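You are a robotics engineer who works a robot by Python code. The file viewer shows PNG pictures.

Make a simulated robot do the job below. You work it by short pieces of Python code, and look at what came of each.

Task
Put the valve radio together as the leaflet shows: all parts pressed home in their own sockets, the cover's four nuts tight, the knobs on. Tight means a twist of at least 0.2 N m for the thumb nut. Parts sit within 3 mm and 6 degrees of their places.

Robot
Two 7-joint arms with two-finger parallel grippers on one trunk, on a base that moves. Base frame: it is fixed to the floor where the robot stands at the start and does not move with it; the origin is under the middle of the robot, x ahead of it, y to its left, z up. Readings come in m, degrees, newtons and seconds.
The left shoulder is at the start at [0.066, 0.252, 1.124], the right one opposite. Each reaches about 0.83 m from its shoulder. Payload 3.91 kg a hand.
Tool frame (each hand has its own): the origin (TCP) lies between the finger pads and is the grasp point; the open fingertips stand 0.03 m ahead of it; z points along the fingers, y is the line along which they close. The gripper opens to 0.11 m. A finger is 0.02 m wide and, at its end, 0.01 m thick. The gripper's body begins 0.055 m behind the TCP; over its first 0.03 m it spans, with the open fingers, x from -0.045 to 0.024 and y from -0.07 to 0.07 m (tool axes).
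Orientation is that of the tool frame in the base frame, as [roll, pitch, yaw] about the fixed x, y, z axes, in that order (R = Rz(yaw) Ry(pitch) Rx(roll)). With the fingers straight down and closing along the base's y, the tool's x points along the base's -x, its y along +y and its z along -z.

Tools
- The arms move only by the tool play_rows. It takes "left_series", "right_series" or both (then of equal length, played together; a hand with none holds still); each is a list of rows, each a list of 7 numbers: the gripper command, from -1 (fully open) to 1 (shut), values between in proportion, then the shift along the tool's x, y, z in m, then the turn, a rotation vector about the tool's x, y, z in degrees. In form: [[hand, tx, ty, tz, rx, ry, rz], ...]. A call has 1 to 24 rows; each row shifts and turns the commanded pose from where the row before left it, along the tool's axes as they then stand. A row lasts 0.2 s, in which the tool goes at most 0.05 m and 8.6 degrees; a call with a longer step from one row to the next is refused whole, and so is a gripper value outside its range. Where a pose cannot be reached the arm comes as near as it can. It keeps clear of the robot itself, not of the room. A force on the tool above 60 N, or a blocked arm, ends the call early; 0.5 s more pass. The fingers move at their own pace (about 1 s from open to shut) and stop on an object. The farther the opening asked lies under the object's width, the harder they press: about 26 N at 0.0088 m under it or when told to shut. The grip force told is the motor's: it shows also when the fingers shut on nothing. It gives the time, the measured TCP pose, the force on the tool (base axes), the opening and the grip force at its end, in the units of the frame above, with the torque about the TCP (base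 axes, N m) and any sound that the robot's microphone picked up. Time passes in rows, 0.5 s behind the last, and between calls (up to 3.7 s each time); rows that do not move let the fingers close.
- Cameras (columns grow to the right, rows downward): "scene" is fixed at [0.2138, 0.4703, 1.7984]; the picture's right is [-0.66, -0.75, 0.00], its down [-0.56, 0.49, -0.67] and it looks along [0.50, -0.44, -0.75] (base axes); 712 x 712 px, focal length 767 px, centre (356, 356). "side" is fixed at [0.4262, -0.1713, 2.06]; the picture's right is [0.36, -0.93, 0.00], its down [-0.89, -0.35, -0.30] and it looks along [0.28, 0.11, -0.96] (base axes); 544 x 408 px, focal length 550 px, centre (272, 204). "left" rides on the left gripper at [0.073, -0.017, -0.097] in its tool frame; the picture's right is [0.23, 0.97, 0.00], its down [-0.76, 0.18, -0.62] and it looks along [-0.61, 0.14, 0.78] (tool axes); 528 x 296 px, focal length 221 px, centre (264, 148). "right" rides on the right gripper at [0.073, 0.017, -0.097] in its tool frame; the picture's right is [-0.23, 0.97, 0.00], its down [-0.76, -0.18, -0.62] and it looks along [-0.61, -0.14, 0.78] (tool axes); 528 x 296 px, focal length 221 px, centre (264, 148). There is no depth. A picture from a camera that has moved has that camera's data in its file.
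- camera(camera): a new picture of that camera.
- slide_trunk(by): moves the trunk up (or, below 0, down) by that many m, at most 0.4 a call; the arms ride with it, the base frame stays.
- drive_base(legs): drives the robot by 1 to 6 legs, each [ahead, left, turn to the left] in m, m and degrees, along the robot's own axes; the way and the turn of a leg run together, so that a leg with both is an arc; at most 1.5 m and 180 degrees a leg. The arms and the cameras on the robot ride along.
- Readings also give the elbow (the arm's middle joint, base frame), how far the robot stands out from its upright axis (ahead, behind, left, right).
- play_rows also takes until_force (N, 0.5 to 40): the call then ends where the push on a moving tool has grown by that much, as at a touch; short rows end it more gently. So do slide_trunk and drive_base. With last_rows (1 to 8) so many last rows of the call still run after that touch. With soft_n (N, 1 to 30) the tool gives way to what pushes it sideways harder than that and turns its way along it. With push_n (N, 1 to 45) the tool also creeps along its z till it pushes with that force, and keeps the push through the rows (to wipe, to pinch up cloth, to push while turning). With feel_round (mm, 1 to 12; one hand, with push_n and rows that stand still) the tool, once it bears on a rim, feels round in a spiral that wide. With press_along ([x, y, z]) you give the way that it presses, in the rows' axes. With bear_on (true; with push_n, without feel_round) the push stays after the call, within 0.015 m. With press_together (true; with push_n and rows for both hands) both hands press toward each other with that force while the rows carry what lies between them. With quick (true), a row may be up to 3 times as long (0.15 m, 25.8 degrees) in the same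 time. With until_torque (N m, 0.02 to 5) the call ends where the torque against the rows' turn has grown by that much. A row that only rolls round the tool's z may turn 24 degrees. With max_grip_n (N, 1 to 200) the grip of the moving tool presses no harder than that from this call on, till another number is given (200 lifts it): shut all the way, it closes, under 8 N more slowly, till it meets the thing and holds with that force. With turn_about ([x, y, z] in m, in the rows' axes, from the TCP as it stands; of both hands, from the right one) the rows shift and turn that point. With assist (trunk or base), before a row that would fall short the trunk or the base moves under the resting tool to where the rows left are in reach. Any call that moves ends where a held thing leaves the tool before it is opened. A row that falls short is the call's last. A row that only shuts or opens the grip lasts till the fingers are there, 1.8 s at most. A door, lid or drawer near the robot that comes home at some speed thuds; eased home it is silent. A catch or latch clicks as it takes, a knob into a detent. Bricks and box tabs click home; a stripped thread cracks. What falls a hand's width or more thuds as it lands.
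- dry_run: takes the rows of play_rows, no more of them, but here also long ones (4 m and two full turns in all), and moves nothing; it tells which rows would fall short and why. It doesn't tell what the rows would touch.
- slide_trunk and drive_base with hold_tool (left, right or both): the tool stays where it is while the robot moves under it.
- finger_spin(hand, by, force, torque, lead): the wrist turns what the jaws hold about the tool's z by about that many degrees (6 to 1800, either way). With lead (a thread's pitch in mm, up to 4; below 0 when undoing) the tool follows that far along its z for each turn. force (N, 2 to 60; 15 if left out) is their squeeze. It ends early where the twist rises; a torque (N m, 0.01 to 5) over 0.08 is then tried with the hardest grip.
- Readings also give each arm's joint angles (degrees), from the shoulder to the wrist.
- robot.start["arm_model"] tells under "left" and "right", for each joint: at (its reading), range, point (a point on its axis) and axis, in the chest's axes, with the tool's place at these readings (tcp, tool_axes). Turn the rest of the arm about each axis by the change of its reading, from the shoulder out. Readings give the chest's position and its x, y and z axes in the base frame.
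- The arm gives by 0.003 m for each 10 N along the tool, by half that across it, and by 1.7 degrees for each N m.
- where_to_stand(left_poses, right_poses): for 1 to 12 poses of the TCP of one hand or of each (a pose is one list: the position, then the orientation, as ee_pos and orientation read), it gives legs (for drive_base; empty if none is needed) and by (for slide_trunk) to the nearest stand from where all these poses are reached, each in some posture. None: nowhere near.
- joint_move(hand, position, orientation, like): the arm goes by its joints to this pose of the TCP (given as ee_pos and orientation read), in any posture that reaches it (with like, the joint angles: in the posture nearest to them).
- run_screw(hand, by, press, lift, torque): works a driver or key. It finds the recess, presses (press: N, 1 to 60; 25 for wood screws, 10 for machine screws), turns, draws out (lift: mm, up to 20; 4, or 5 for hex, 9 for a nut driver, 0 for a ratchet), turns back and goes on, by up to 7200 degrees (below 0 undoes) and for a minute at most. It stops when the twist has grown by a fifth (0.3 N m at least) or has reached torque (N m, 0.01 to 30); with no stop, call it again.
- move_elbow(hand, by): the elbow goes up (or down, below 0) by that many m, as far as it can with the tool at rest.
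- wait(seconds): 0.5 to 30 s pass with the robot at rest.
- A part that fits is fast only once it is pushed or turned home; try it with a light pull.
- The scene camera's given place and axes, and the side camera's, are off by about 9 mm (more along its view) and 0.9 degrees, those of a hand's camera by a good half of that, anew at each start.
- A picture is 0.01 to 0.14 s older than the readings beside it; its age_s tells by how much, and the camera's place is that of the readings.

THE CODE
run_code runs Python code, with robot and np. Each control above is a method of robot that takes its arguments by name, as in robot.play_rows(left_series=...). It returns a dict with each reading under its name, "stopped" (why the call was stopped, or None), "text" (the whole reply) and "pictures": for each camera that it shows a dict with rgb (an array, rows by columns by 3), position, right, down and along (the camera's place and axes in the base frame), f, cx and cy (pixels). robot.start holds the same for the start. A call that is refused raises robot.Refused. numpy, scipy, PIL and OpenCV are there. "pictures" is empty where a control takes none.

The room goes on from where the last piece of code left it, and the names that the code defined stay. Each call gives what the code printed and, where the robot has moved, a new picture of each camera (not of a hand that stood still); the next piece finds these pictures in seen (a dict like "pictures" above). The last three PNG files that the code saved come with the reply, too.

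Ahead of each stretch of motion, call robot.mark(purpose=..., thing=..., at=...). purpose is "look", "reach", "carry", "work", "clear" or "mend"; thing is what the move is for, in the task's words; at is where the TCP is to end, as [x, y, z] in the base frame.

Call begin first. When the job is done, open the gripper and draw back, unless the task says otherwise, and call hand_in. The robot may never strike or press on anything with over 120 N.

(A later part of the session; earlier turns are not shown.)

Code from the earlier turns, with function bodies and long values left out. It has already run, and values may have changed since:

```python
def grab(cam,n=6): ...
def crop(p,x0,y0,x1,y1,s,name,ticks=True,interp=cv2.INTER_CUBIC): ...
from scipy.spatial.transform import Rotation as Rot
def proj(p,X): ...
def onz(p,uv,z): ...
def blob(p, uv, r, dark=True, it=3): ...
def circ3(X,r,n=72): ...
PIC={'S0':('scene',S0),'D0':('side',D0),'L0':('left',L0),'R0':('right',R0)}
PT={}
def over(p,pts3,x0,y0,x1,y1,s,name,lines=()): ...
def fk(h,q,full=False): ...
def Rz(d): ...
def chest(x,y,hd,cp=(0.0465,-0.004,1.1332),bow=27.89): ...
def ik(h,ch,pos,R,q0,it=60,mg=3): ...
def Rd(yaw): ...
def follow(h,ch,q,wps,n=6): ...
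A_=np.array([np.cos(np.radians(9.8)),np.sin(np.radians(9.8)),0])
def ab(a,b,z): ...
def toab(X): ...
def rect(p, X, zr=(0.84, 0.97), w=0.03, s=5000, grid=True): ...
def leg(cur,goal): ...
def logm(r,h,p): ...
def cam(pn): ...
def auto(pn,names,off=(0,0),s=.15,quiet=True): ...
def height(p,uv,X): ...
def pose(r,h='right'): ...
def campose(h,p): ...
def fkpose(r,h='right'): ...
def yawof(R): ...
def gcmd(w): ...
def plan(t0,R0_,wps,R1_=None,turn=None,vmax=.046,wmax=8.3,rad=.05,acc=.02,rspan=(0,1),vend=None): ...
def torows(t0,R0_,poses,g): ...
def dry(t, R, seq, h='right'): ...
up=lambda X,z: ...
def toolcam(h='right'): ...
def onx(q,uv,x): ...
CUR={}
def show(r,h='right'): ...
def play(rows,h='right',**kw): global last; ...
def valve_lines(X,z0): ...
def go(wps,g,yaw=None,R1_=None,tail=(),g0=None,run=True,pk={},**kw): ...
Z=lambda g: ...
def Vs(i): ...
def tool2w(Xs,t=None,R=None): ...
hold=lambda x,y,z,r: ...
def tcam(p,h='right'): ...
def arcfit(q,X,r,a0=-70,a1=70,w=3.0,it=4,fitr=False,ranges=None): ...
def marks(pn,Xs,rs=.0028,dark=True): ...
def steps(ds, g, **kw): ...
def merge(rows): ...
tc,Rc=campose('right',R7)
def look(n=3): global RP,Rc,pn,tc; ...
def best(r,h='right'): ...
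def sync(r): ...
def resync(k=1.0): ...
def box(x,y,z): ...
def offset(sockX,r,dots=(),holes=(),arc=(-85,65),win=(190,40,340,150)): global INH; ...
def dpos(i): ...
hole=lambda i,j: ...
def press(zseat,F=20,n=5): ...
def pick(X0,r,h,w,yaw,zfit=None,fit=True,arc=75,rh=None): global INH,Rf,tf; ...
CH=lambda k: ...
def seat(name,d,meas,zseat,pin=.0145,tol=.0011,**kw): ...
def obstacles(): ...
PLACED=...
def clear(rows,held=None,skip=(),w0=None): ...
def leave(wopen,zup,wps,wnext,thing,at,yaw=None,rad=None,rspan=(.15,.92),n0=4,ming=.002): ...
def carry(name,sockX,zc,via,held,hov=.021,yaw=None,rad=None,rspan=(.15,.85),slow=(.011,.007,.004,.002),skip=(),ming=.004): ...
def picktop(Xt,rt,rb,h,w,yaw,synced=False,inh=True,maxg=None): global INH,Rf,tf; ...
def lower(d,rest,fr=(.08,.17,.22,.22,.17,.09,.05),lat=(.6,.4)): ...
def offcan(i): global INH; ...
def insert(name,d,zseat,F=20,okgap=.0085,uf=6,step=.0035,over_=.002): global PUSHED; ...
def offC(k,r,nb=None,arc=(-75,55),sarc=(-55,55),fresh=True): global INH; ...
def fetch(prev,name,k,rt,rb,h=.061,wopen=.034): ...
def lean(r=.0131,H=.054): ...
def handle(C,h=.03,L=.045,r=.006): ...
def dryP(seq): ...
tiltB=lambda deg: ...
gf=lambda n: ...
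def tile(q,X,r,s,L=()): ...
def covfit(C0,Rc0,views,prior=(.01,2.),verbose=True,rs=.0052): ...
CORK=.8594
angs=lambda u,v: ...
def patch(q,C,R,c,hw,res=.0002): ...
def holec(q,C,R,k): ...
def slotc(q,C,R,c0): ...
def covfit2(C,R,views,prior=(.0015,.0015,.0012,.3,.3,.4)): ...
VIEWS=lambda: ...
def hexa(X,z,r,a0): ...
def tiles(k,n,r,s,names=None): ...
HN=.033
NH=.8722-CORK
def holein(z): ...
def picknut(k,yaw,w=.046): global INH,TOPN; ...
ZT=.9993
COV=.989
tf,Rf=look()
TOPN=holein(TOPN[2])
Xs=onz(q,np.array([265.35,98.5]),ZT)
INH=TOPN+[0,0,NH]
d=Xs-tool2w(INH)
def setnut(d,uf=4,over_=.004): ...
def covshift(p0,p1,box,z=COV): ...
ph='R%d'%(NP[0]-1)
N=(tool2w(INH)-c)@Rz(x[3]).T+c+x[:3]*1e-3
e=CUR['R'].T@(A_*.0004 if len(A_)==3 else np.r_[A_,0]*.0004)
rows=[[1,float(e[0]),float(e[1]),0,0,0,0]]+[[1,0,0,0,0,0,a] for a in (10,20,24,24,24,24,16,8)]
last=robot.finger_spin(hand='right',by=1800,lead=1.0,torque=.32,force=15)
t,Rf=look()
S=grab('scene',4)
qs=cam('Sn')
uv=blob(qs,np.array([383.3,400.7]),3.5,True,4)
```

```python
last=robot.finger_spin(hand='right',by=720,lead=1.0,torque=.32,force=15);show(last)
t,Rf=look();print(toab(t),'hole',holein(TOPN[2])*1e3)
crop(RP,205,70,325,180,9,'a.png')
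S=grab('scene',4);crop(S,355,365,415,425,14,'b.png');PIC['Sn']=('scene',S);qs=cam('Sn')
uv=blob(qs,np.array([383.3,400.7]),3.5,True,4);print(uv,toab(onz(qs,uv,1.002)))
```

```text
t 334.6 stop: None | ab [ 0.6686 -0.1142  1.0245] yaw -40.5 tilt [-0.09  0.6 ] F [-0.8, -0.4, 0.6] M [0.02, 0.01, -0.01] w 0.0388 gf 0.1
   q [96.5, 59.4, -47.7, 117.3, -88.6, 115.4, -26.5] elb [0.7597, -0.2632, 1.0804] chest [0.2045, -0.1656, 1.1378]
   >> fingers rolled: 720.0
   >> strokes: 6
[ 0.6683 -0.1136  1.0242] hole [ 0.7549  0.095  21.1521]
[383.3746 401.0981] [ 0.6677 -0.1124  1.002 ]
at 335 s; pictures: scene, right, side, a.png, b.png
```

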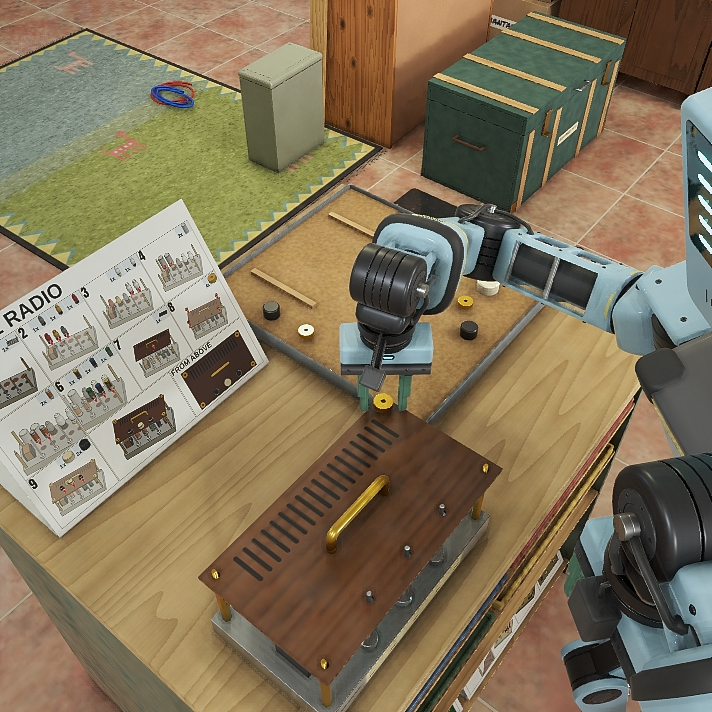

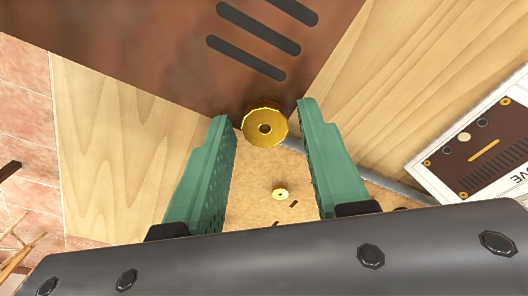

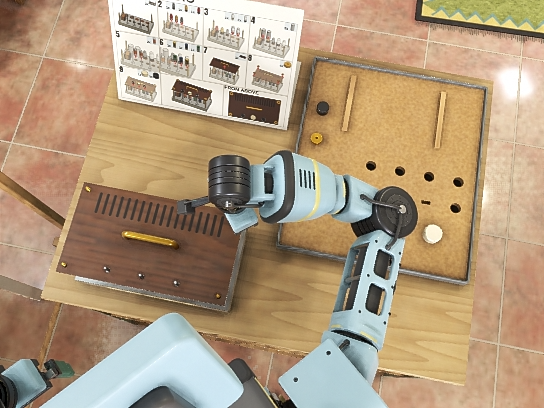

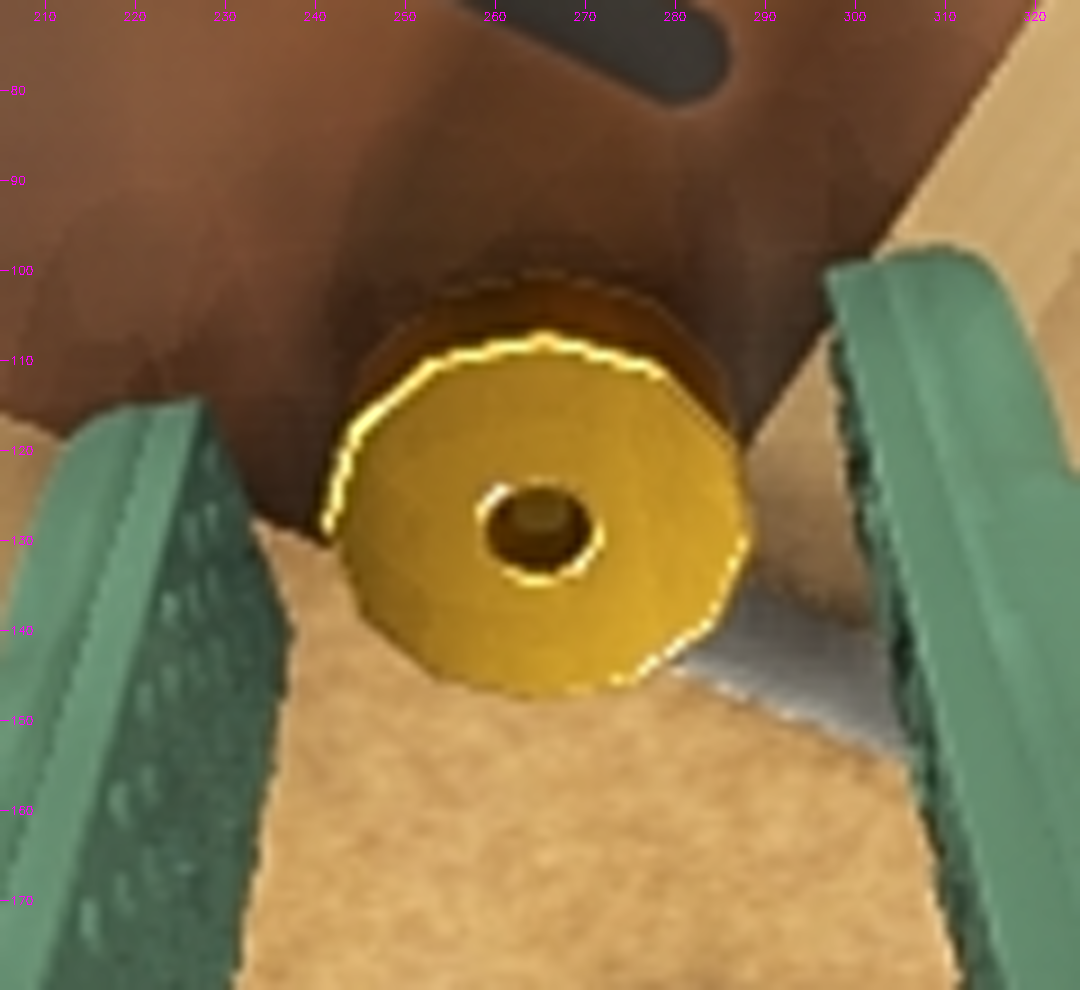

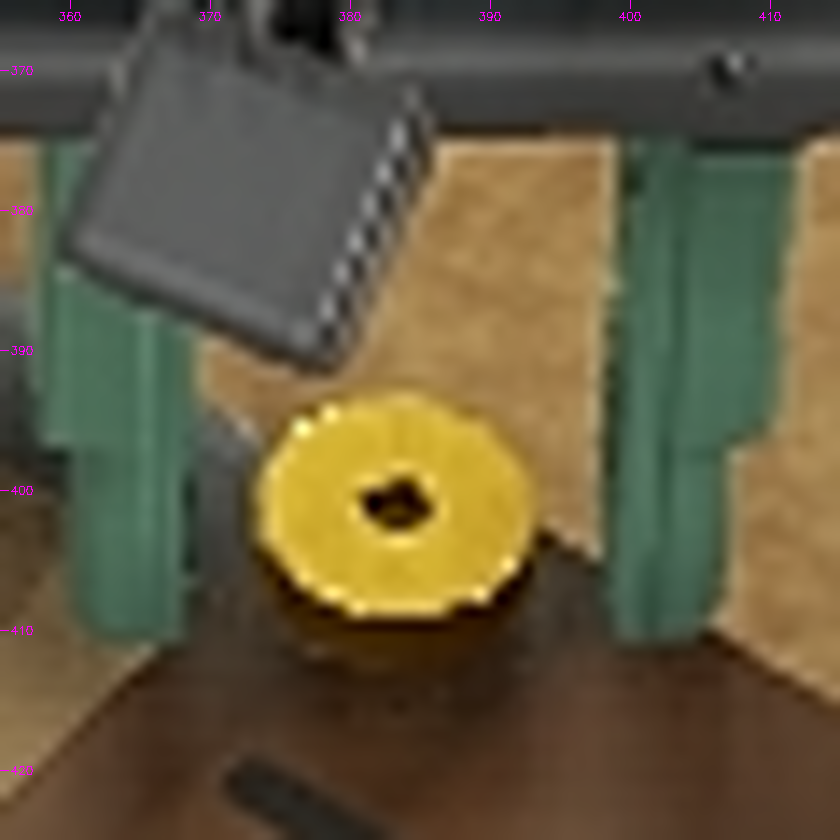

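```python
robot.mark(purpose='work',thing='thumb nut',at=[float(x) for x in t])
r=play([Z(1)]+[[1,0,0,0,0,0,5]]*20,until_torque=.3)
t,Rf=look();print(toab(t),'hole',holein(TOPN[2])*1e3)
crop(RP,205,70,325,180,9,'a.png')
```

```text
t 336.3 stop: stopped in row 4 (right hand): the torque grew by the amount asked; the commanded pose is now the measured one | ab [ 0.6685 -0.1131  1.0243] yaw -50.8 tilt [-0.1   0.44] F [-0.7, 0.4, 0.0] M [0.0, 0.03, -0.11] w 0.0244 gf 25.8
   q [103.9, 62.1, -57.2, 117.4, -86.1, 110.7, -16.3] elb [0.765, -0.2773, 1.1006] chest [0.2047, -0.1635, 1.1373]
   >> right joints allow a turn about the tool's z of: [190.0, -150.0]
   >> stopped in row 4 (right hand): the torque grew by the amount asked; the commanded pose is now the measured one
[ 0.6687 -0.113   1.024 ] hole [ 0.6434  0.3193 21.1521]
at 336 s; pictures: scene, right, side, a.png
```

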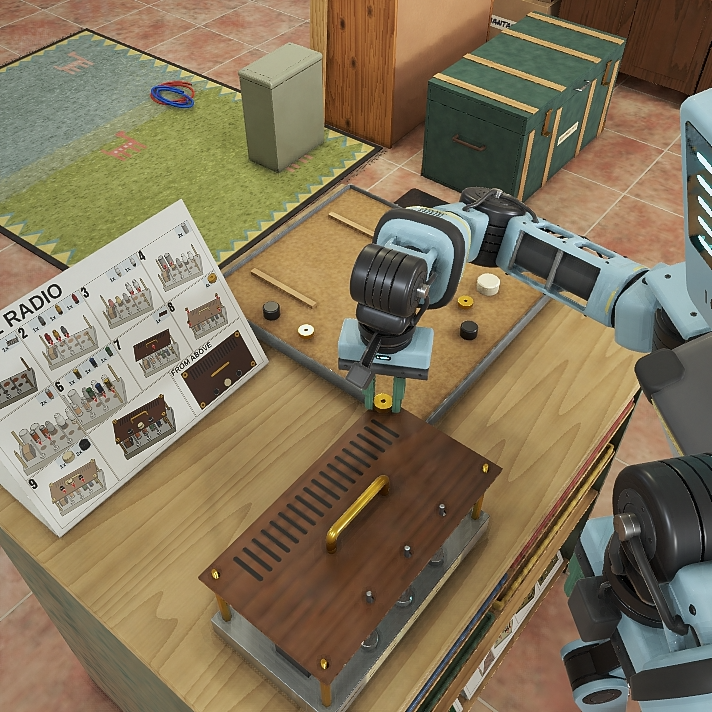

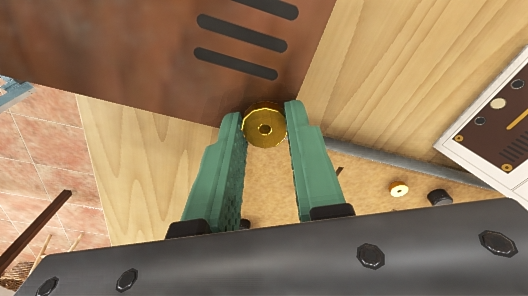

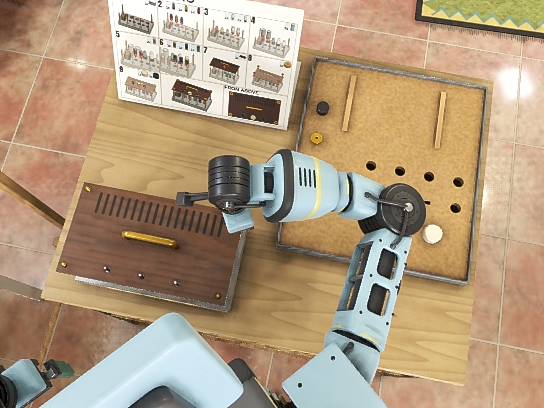

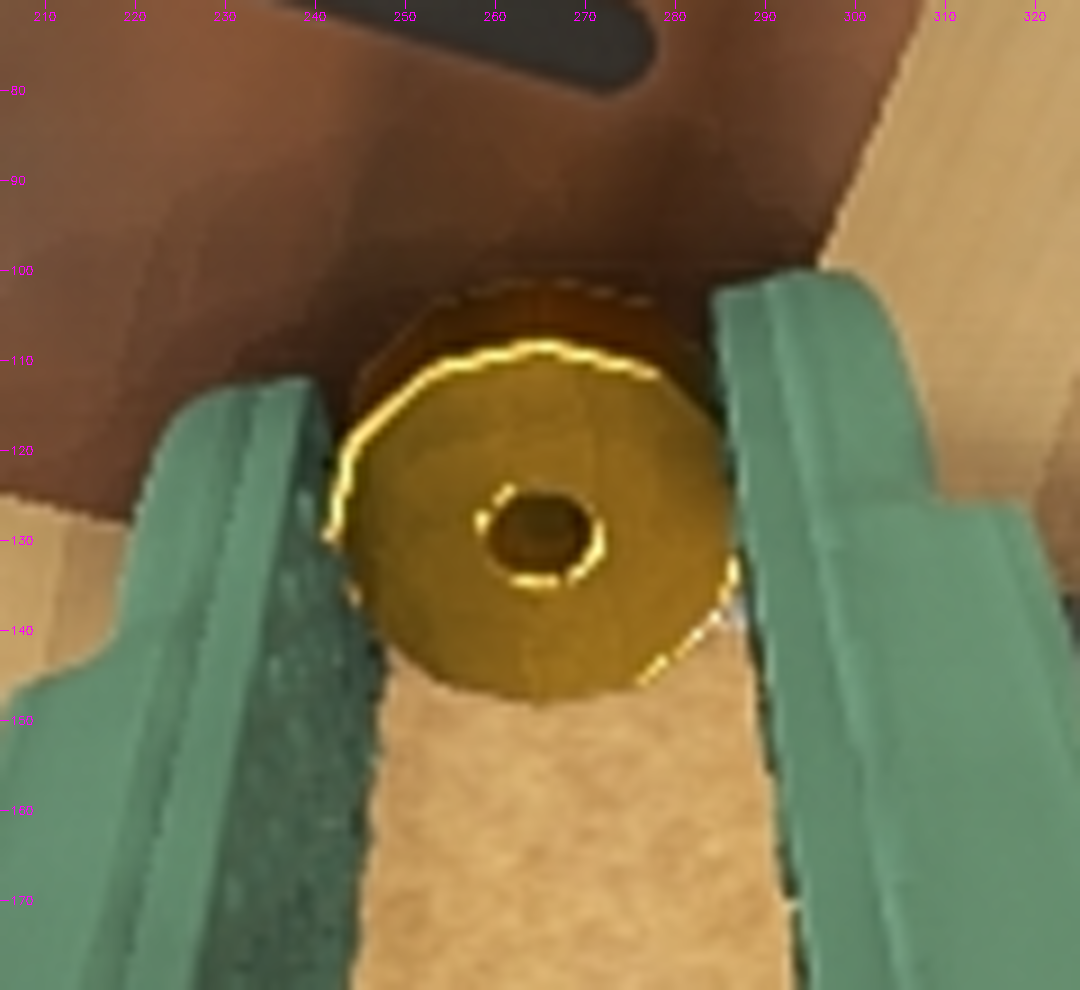

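```python
r=play([[1,0,0,0,0,0,3]]*2)
t,Rf=look();print(toab(t),yawof(Rf),'hole',holein(TOPN[2])*1e3)
crop(RP,205,70,325,180,9,'a.png')
print([robot.camera(camera='right').get('right_moment') for i in range(3)])
```

```text
t 336.9 stop: None | ab [ 0.6689 -0.1127  1.0237] yaw -55.6 tilt [-0.08  0.49] F [1.0, -0.1, 0.6] M [0.01, 0.03, 0.28] w 0.0245 gf 25.8
   q [105.2, 62.5, -59.2, 117.4, -85.8, 109.7, -11.5] elb [0.7646, -0.2742, 1.1035] chest [0.2056, -0.1631, 1.1374]
   >> right joints allow a turn about the tool's z of: [180.0, -160.0]
[ 0.6688 -0.1131  1.0236] -55.617426600512076 hole [ 0.392   0.2382 21.1521]
[None, None, None]
at 337 s; pictures: scene, right, side, a.png
```

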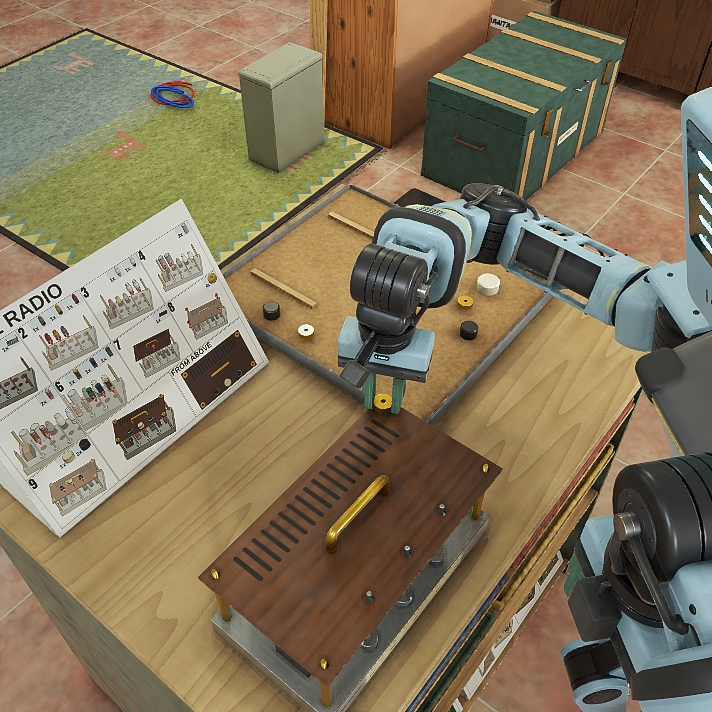

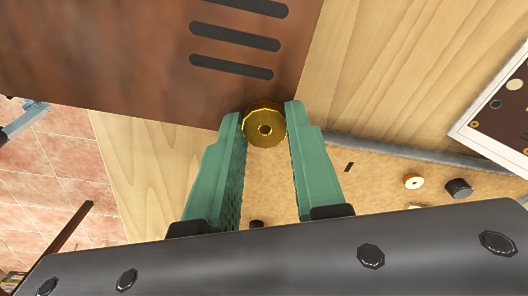

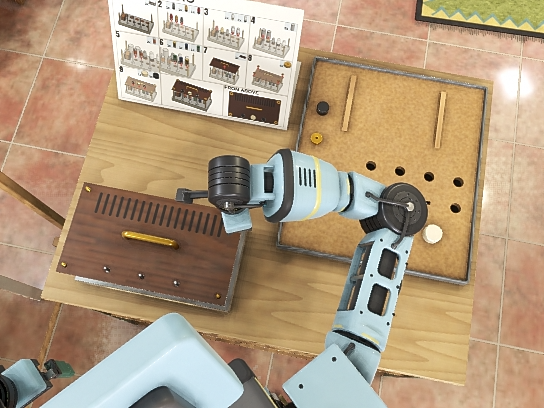

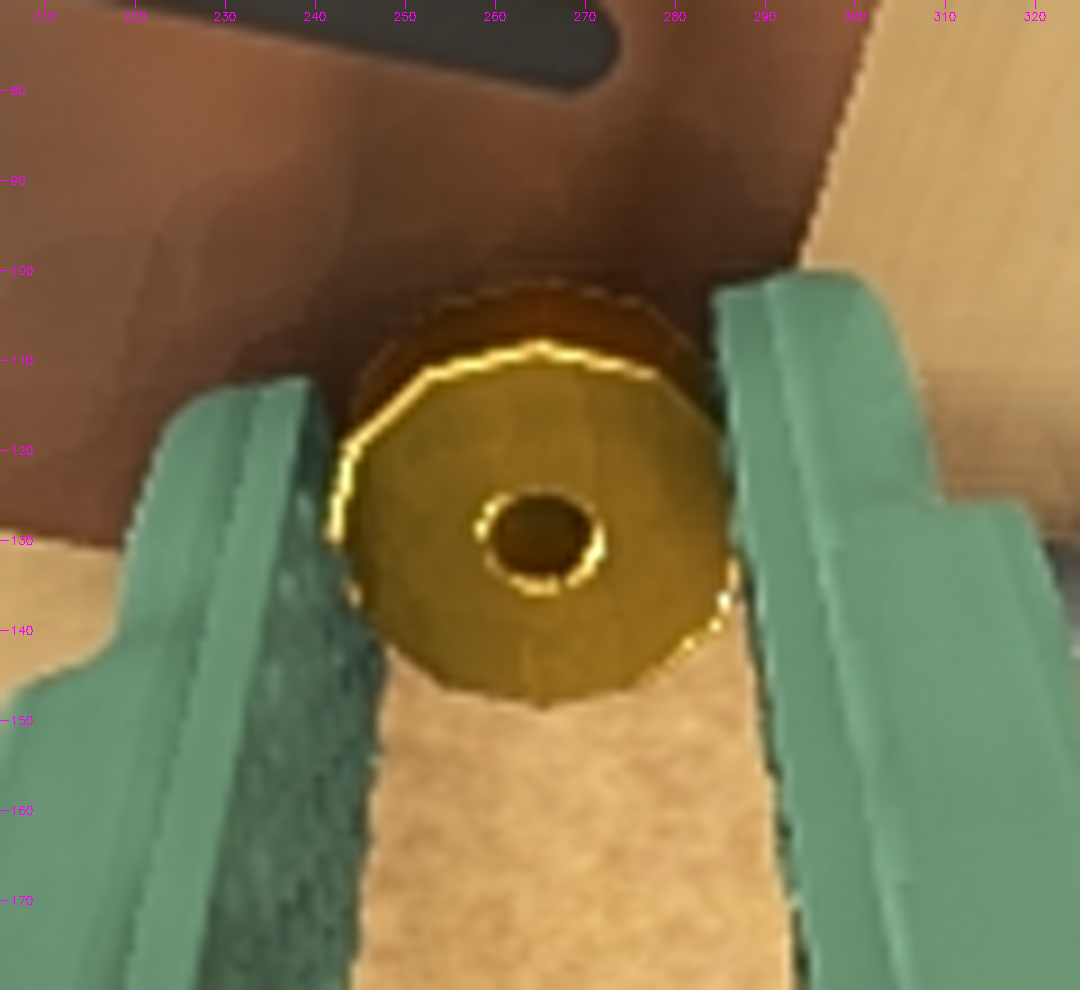

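```python
print(robot.dry_run(right_series=[[0,0,0,0,0,0,-24]]*7)['text'])
print(robot.dry_run(right_series=[[0,0,0,0,0,0,24]]*8)['text'])
print(robot.start['arm_model']['right'])
PIC['Sn']=('scene',grab('scene',2))
```

```text
right hand would fall short: row 7 (row 7: joint 7 at its end (1 is at the shoulder); short by 0.0 m and 6.0 degrees; another posture of the arm reaches the last pose; with assist the robot looks for a place from which the rows are in reach)
every row is in reach
{'at': [128.13, 28.58, -49.29, 131.57, -49.78, 115.16, -64.33], 'range': [[-66.0, 170.0], [-23.0, 147.0], [-147.0, 147.0], [2.0, 144.0], [-164.0, 164.0], [-115.0, 115.0], [-172.0, 172.0]], 'point': [[0.02, -0.182, 0.0], [0.02, -0.252, 0.0], [0.089, -0.2998, 0.0541], [0.2464, -0.3913, 0.2025], [0.2058, -0.3086, 0.2482], [0.0918, -0.1382, 0.2883], [0.1175, -0.1382, 0.2397]], 'axis': [[0.0, -1.0, 0.0], [0.6174, 0.0, -0.7866], [0.6908, -0.4785, 0.5422], [-0.7135, -0.5727, 0.4036], [-0.5461, 0.8155, 0.1917], [-0.7959, -0.4337, -0.4225], [0.4688, 0.0002, -0.8833]], 'slides': [False, False, False, False, False, False, False], 'tcp': [0.1808, -0.1382, 0.1204], 'tool_axes': [[-0.8833, -0.0006, -0.4688], [-0.0007, 1.0, -0.0001], [0.4688, 0.0002, -0.8833]]}
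at 337 s; pictures: scene, side
```

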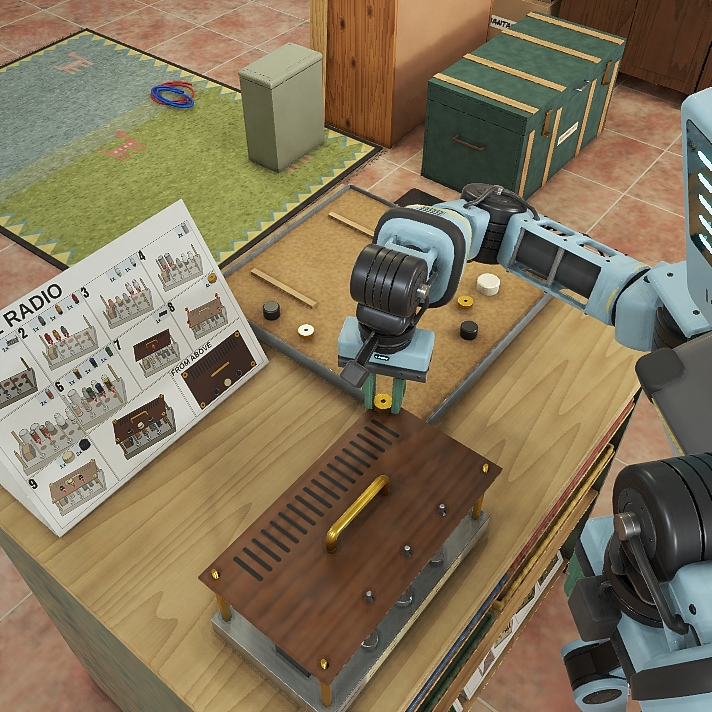

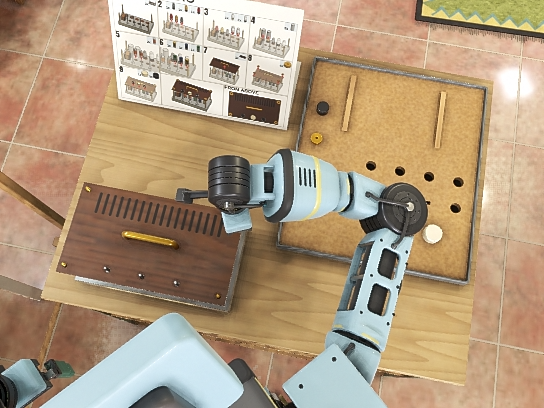

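```python
def offnut(post,nxt,yaw,thing='thumb nut',wn=.046,hz=None,via=()):
    global tf,Rf
    tf,Rf=look();CUR['t']=tf;CUR['R']=Rf@Rot.from_rotvec([0,0,np.radians(1.)]).as_matrix()
    y=yawof(CUR['R']);j=last['right_joint angles'][6]
    CUR['yaw']=y+360*np.round((-70-j-y)/360)
    PLACED['n'+post]=(PT[post],.013,1.0025)
    X=PT[nxt];h=HN if hz is None else hz
    r=leave(.036,1.066,list(via)+[up(X,1.06),up(X,CORK+h+.035)],wn,('thumb nut',thing),up(X,CORK+h),yaw=yaw,rad=[.025]+[.08]*len(via)+[.09],ming=.002)
    if r is None or r['stopped']: return False
    tf=resync(.5);return True
if offnut('postFR','nutB',-45): picknut('nutB',-45)
```

```text
gaps mm [(('npostFR', 'f-1'), 5), (('npostFR', 'f1'), 5), (('cov50', 'f-1'), 9), (('cov40', 'f-1'), 9)]
t 337.5 stop: None | ab [ 0.669  -0.1127  1.0238] yaw -56.3 tilt [-0.1   0.64] F [0.6, -0.5, 0.6] M [0.01, 0.01, 0.01] w 0.0356 gf 0.2
   q [105.2, 62.5, -59.1, 117.4, -85.8, 109.7, -10.9] elb [0.7646, -0.2742, 1.1035] chest [0.2056, -0.1631, 1.1373]
   >> right joints allow a turn about the tool's z of: [180.0, -160.0]
t 339.7 stop: None | ab [ 0.7834 -0.2862  0.9282] yaw -44.9 tilt [ 0.19 -0.04] F [-0.5, -0.1, 0.1] M [0.01, -0.01, 0.02] w 0.0462 gf 0.1
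   q [96.3, 92.9, -71.2, 110.9, -89.9, 87.5, -58.1] elb [0.7202, -0.438, 1.1301] chest [0.2045, -0.1643, 1.1368]
   >> right joints allow a turn about the tool's z of: [230.0, -110.0]
   rows 9 err mm [ 0.7 -0.4  0.8]
nut at [ 0.7825 -0.2864  0.8722] dev [-1.7619 -0.5681  0.    ]
t 341.3 stop: None | ab [ 0.7834 -0.2864  0.893 ] yaw -44.8 tilt [-0.14  0.05] F [0.6, 0.1, 0.5] M [0.03, 0.02, 0.01] w 0.0248 gf 26.0
   q [92.7, 92.5, -73.6, 110.4, -92.1, 81.5, -58.1] elb [0.7235, -0.439, 1.1278] chest [0.2046, -0.1643, 1.1368]
   >> right joints allow a turn about the tool's z of: [230.0, -110.0]
   rows 4 err mm [0.9 0.  0.6]
in hand [ 0.378   0.0168 33.3614]
at 341 s; pictures: scene, right, side, c.png
```

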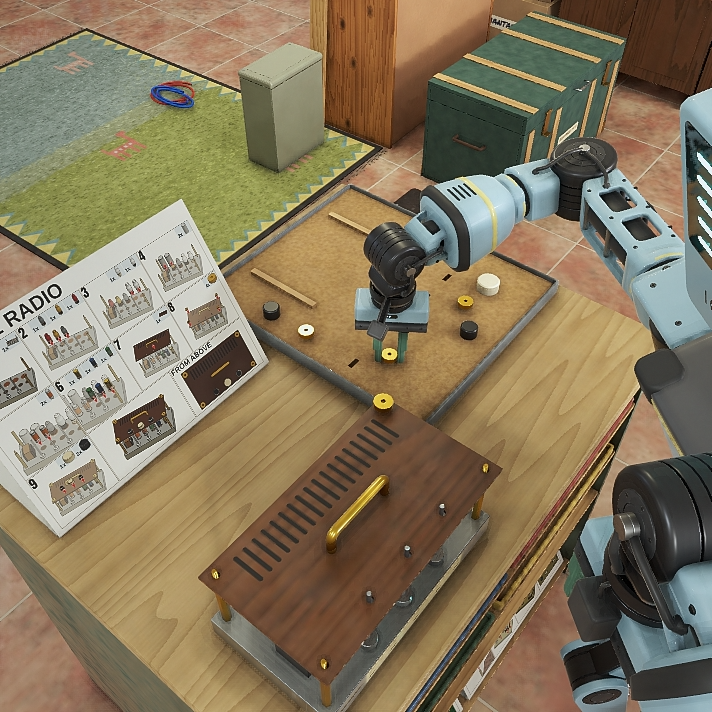

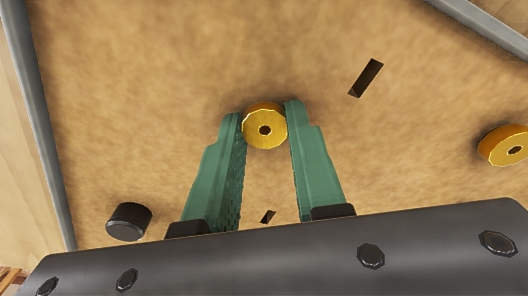

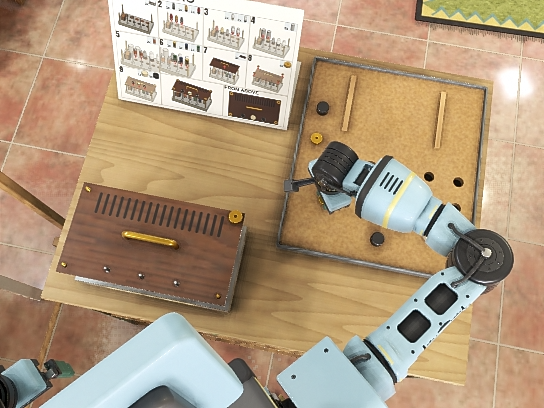

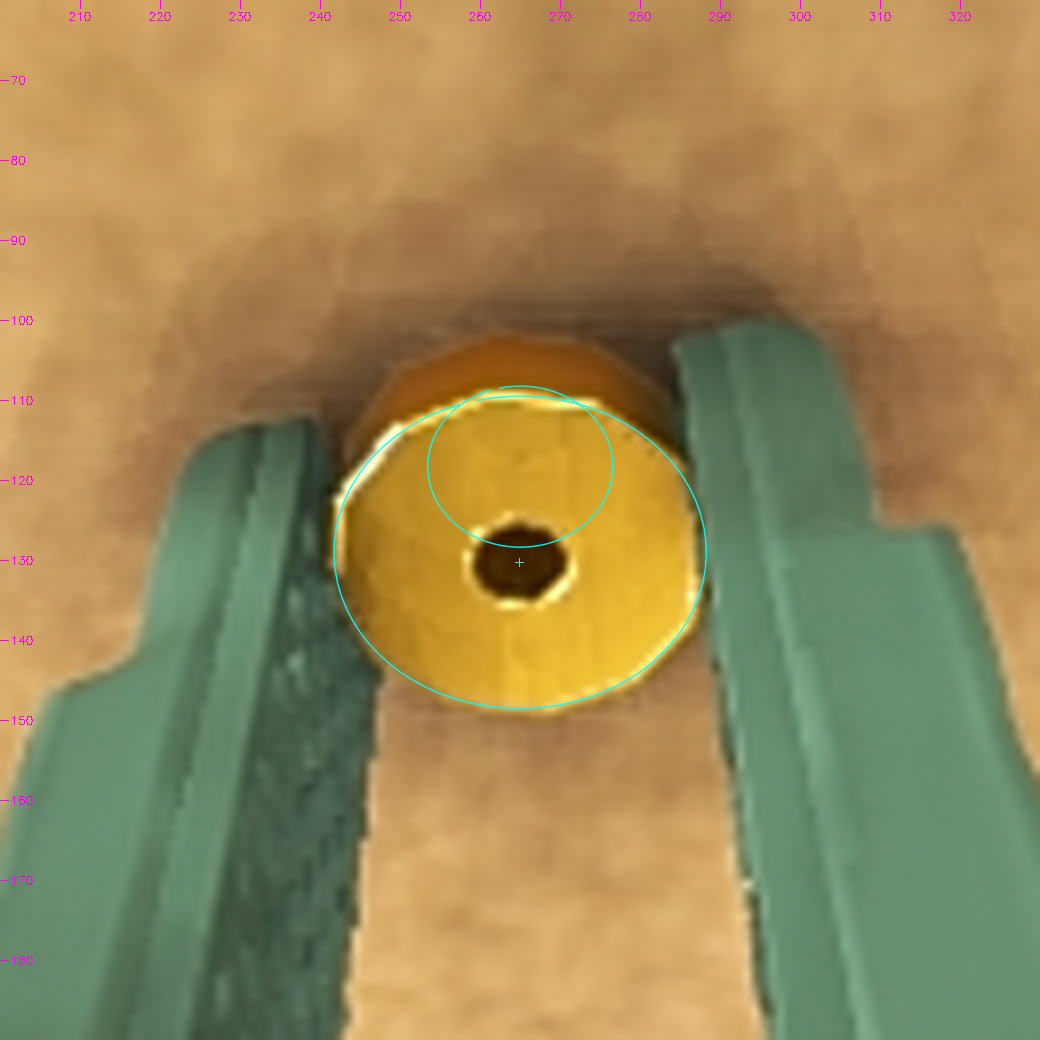

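```python
def hovernut(post,yaw,via=(),rad=None):
    global tf,Rf,TOPN,INH,ph
    r=carry('thumb nut',PT[post],1.085,list(via),(.0135,INH[2]),hov=.031,yaw=yaw,rad=rad or [.10,.02],rspan=(.08,.92),slow=(.006,.004,.002),skip=(post,))
    if r is None: return
    tf,Rf=look();ph=pn;print(toab(tf),toab(tf-tc)*1e3)
    TOPN=holein(TOPN[2]);INH=TOPN+[0,0,NH];print(TOPN*1e3)
    X=PT[post];print('expected px',proj(cam(pn),X));over(cam(pn),[X,up(X,COV)],245,75,285,115,24,'a.png',[circ3(X,.002),circ3(up(X,COV),.003)])
    crop(RP,245,75,285,115,24,'b.png')
hovernut('postNL',75)
```

```text
gaps mm [(('hdl2', 'part'), 25), (('hdl3', 'part'), 25), (('hdl4', 'part'), 25), (('hdl5', 'part'), 25)]
t 346.2 stop: None | ab [0.5061 0.1972 1.0658] yaw 75.4 tilt [-0.01 -0.24] F [0.9, 0.0, -0.8] M [-0.01, -0.01, -0.03] w 0.0248 gf 25.8
   q [129.4, 3.8, -85.1, 64.1, -82.0, 99.9, -135.1] elb [0.5928, 0.006, 1.1957] chest [0.2046, -0.1642, 1.1365]
   >> right joints allow a turn about the tool's z of: [310.0, -30.0]
   rows 22 err mm [-1.9  0.4 -9.9]
   err mm [-1.9  0.4  2.1]
[0.5062 0.1974 1.0656] [-0.2231 -0.215   0.3106]
[ 0.3102  0.0981 20.5614]
expected px [262.6026  95.6474]
at 346 s; pictures: scene, right, side, a.png, b.png
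```

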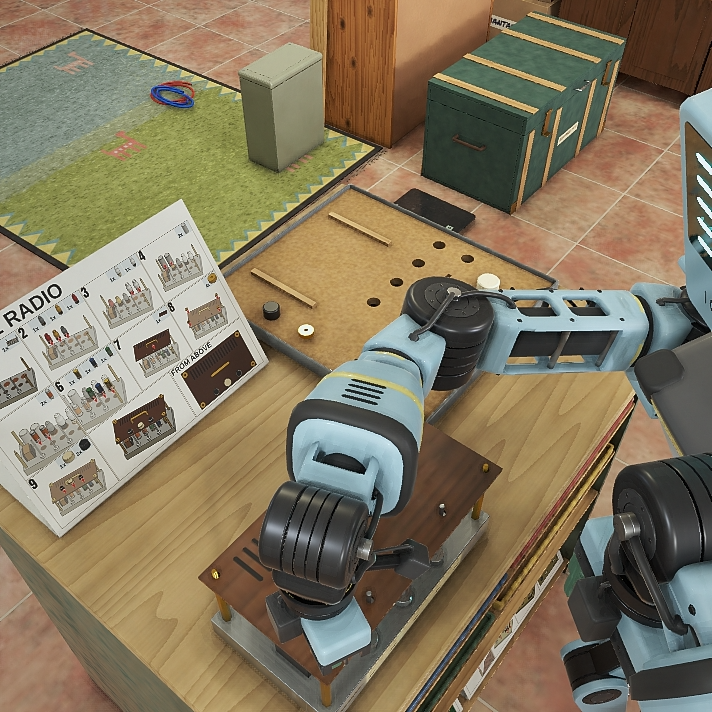

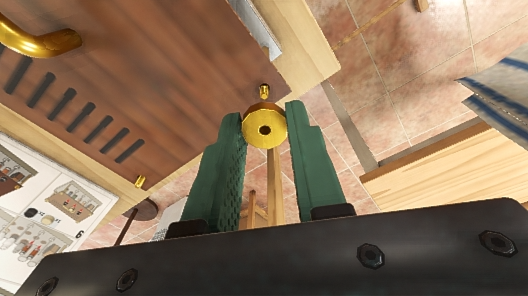

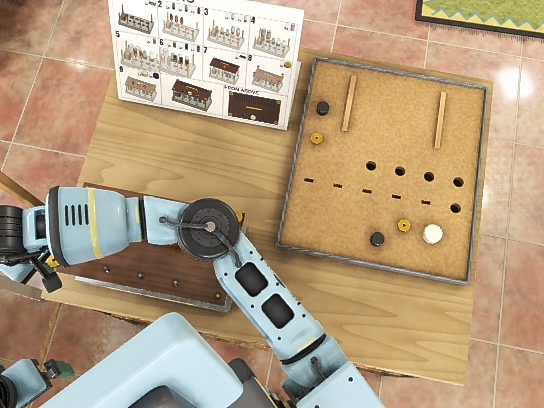

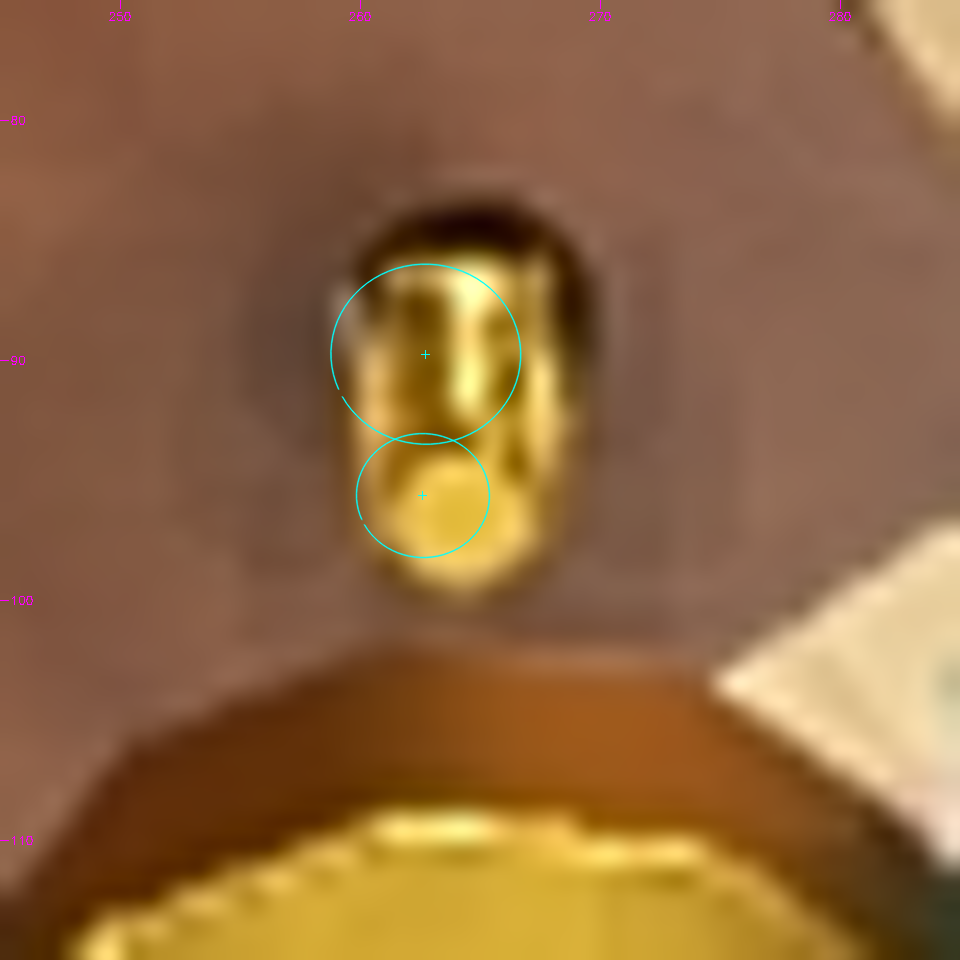

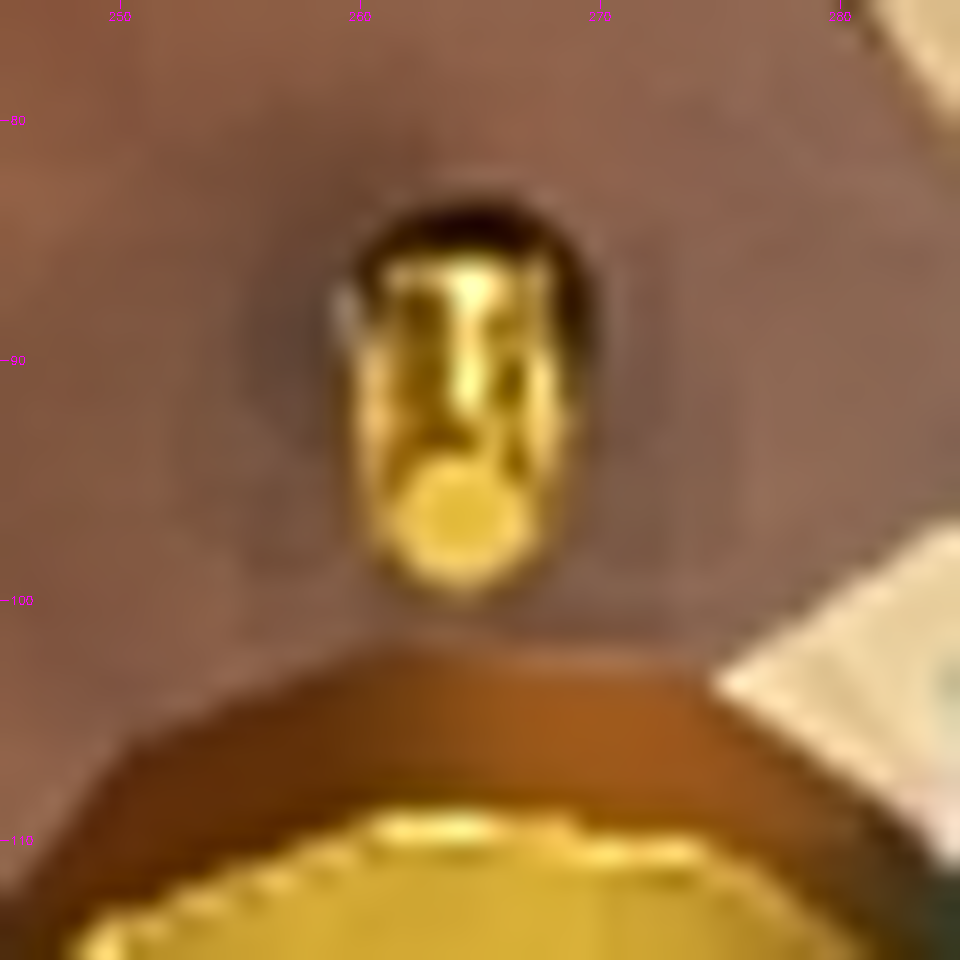

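```python
def lowernut(uv,box):
    global Xs,d,N
    q=cam(pn);Xs=onz(q,np.array(uv),ZT+(tc[2]-tf[2]))
    d=Xs-tool2w(INH);d[2]=ZT-(tf[2]-INH[2]);print('stud',toab(Xs),'offset mm',toab(d)*1e3)
    dz0=tc[2]-tf[2]
    r=setnut(d,4,.008)
    x=covshift(ph,pn,box,COV+dz0);c=cam(pn)['position'];N=(tool2w(INH)-c)@Rz(x[3]).T+c+x[:3]*1e-3
    print('nut-stud mm',toab(N-Xs)*1e3)
    crop(RP,215,80,315,170,10,'a.png')
lowernut([264.1,96.67],(.55,.66,.10,.18))
```

```text
stud [0.5076 0.1979 0.999 ] offset mm [  1.2647   0.4435 -32.9429]
t 348.9 stop: stopped in row 10 (right hand): the force on the tool changed by as much as was asked; the commanded pose now lies on the row's line, as far along as the tool got | ab [0.5081 0.1969 1.0276] yaw 75.4 tilt [-0.07 -0.24] F [0.4, 0.0, 1.1] M [-0.03, 0.04, 0.01] w 0.0247 gf 26.5
   q [126.0, 4.9, -86.7, 66.8, -84.1, 96.7, -134.1] elb [0.5989, 0.0043, 1.1759] chest [0.2045, -0.1642, 1.1365]
   >> right joints allow a turn about the tool's z of: [310.0, -30.0]
   >> stopped in row 10 (right hand): the force on the tool changed by as much as was asked; the commanded pose now lies on the row's line, as far along as the tool got
nut bottom z 0.9940303621077352 [0.5082 0.1972 1.0274] hole [ 0.3948  0.0831 20.5614]
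shift [-0.6158  0.0242  0.1165] yaw 0.09 n 24246 rms 0.013 0.149
nut-stud mm [-0.2689 -0.1924 -5.2068]
at 349 s; pictures: scene, right, side, a.png
```

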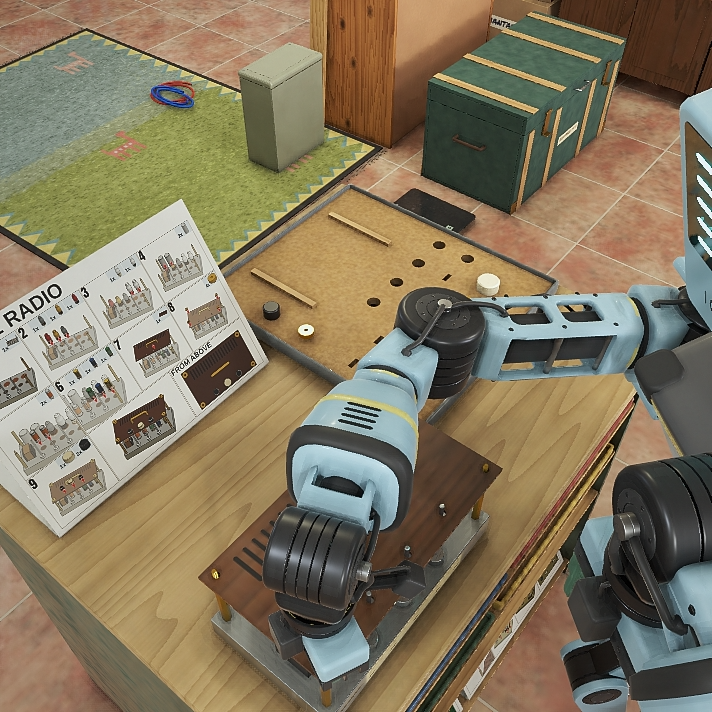

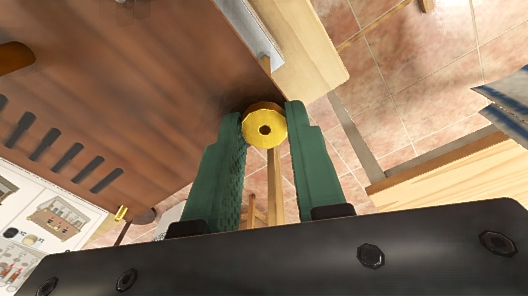

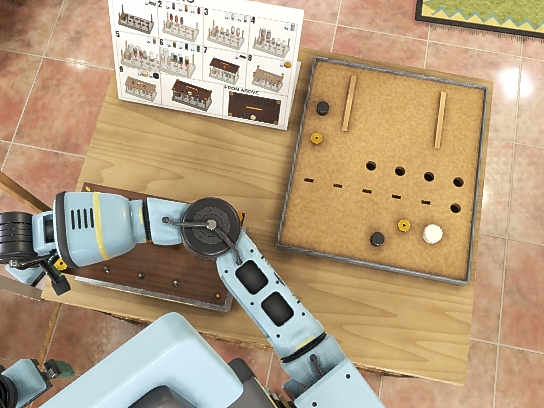

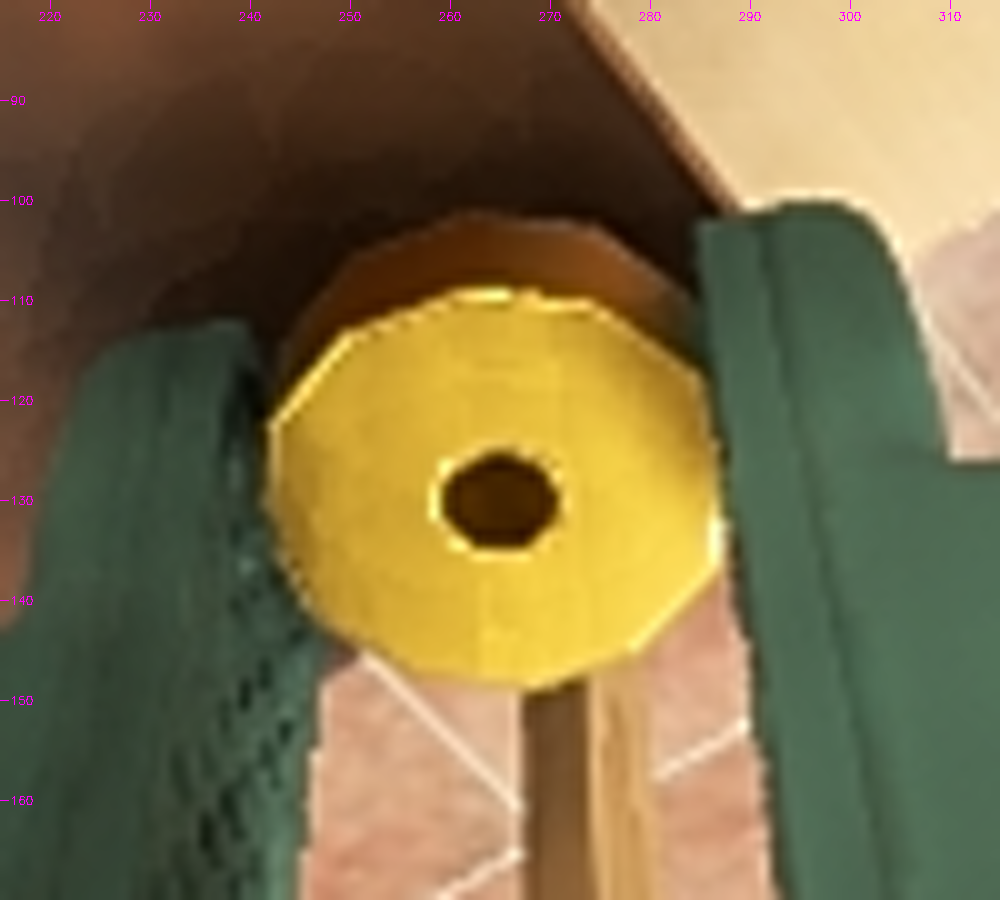

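```python
def roll(total,g):
    s=np.sign(total);a=abs(total);n=int(np.ceil(max(0,a-52)/24));w=np.r_[8,18,[24]*n,18,8];w=w*a/w.sum()
    return [[float(g),0,0,0,0,0,float(s*x)] for x in w]
def j7(): return last['right_joint angles'][6]
def startnut():
    global TURN
    robot.mark(purpose='work',thing='thumb nut',at=[float(x) for x in up(Xs,COV+INH[2])])
    rows=roll(162-j7(),1);dd=robot.dry_run(right_series=rows)['text']
    if not dd.startswith('every'): print(dd);return
    j0=j7();r=play(rows,push_n=4,until_torque=.12);TURN=j7()-j0
    t,_=look();print('turned',TURN,'nut bottom z',t[2]-INH[2],'hole',holein(TOPN[2])*1e3);return r
r=startnut()
```

```text
t 353.0 stop: None | ab [0.5067 0.1962 1.0259] yaw 139.2 tilt [ 0.1  -0.01] F [-1.7, 1.5, 1.9] M [-0.02, 0.0, 0.06] w 0.0247 gf 26.3
   q [131.2, 4.8, -95.7, 66.9, -75.9, 91.1, 161.2] elb [0.5976, 0.0017, 1.1986] chest [0.2044, -0.164, 1.1365]
   >> right joints allow a turn about the tool's z of: [10.0, -330.0]
turned 295.29999999999995 nut bottom z 0.9922845787193272 hole [ 0.2797  0.0645 20.5614]
at 353 s; pictures: scene, right, side
```

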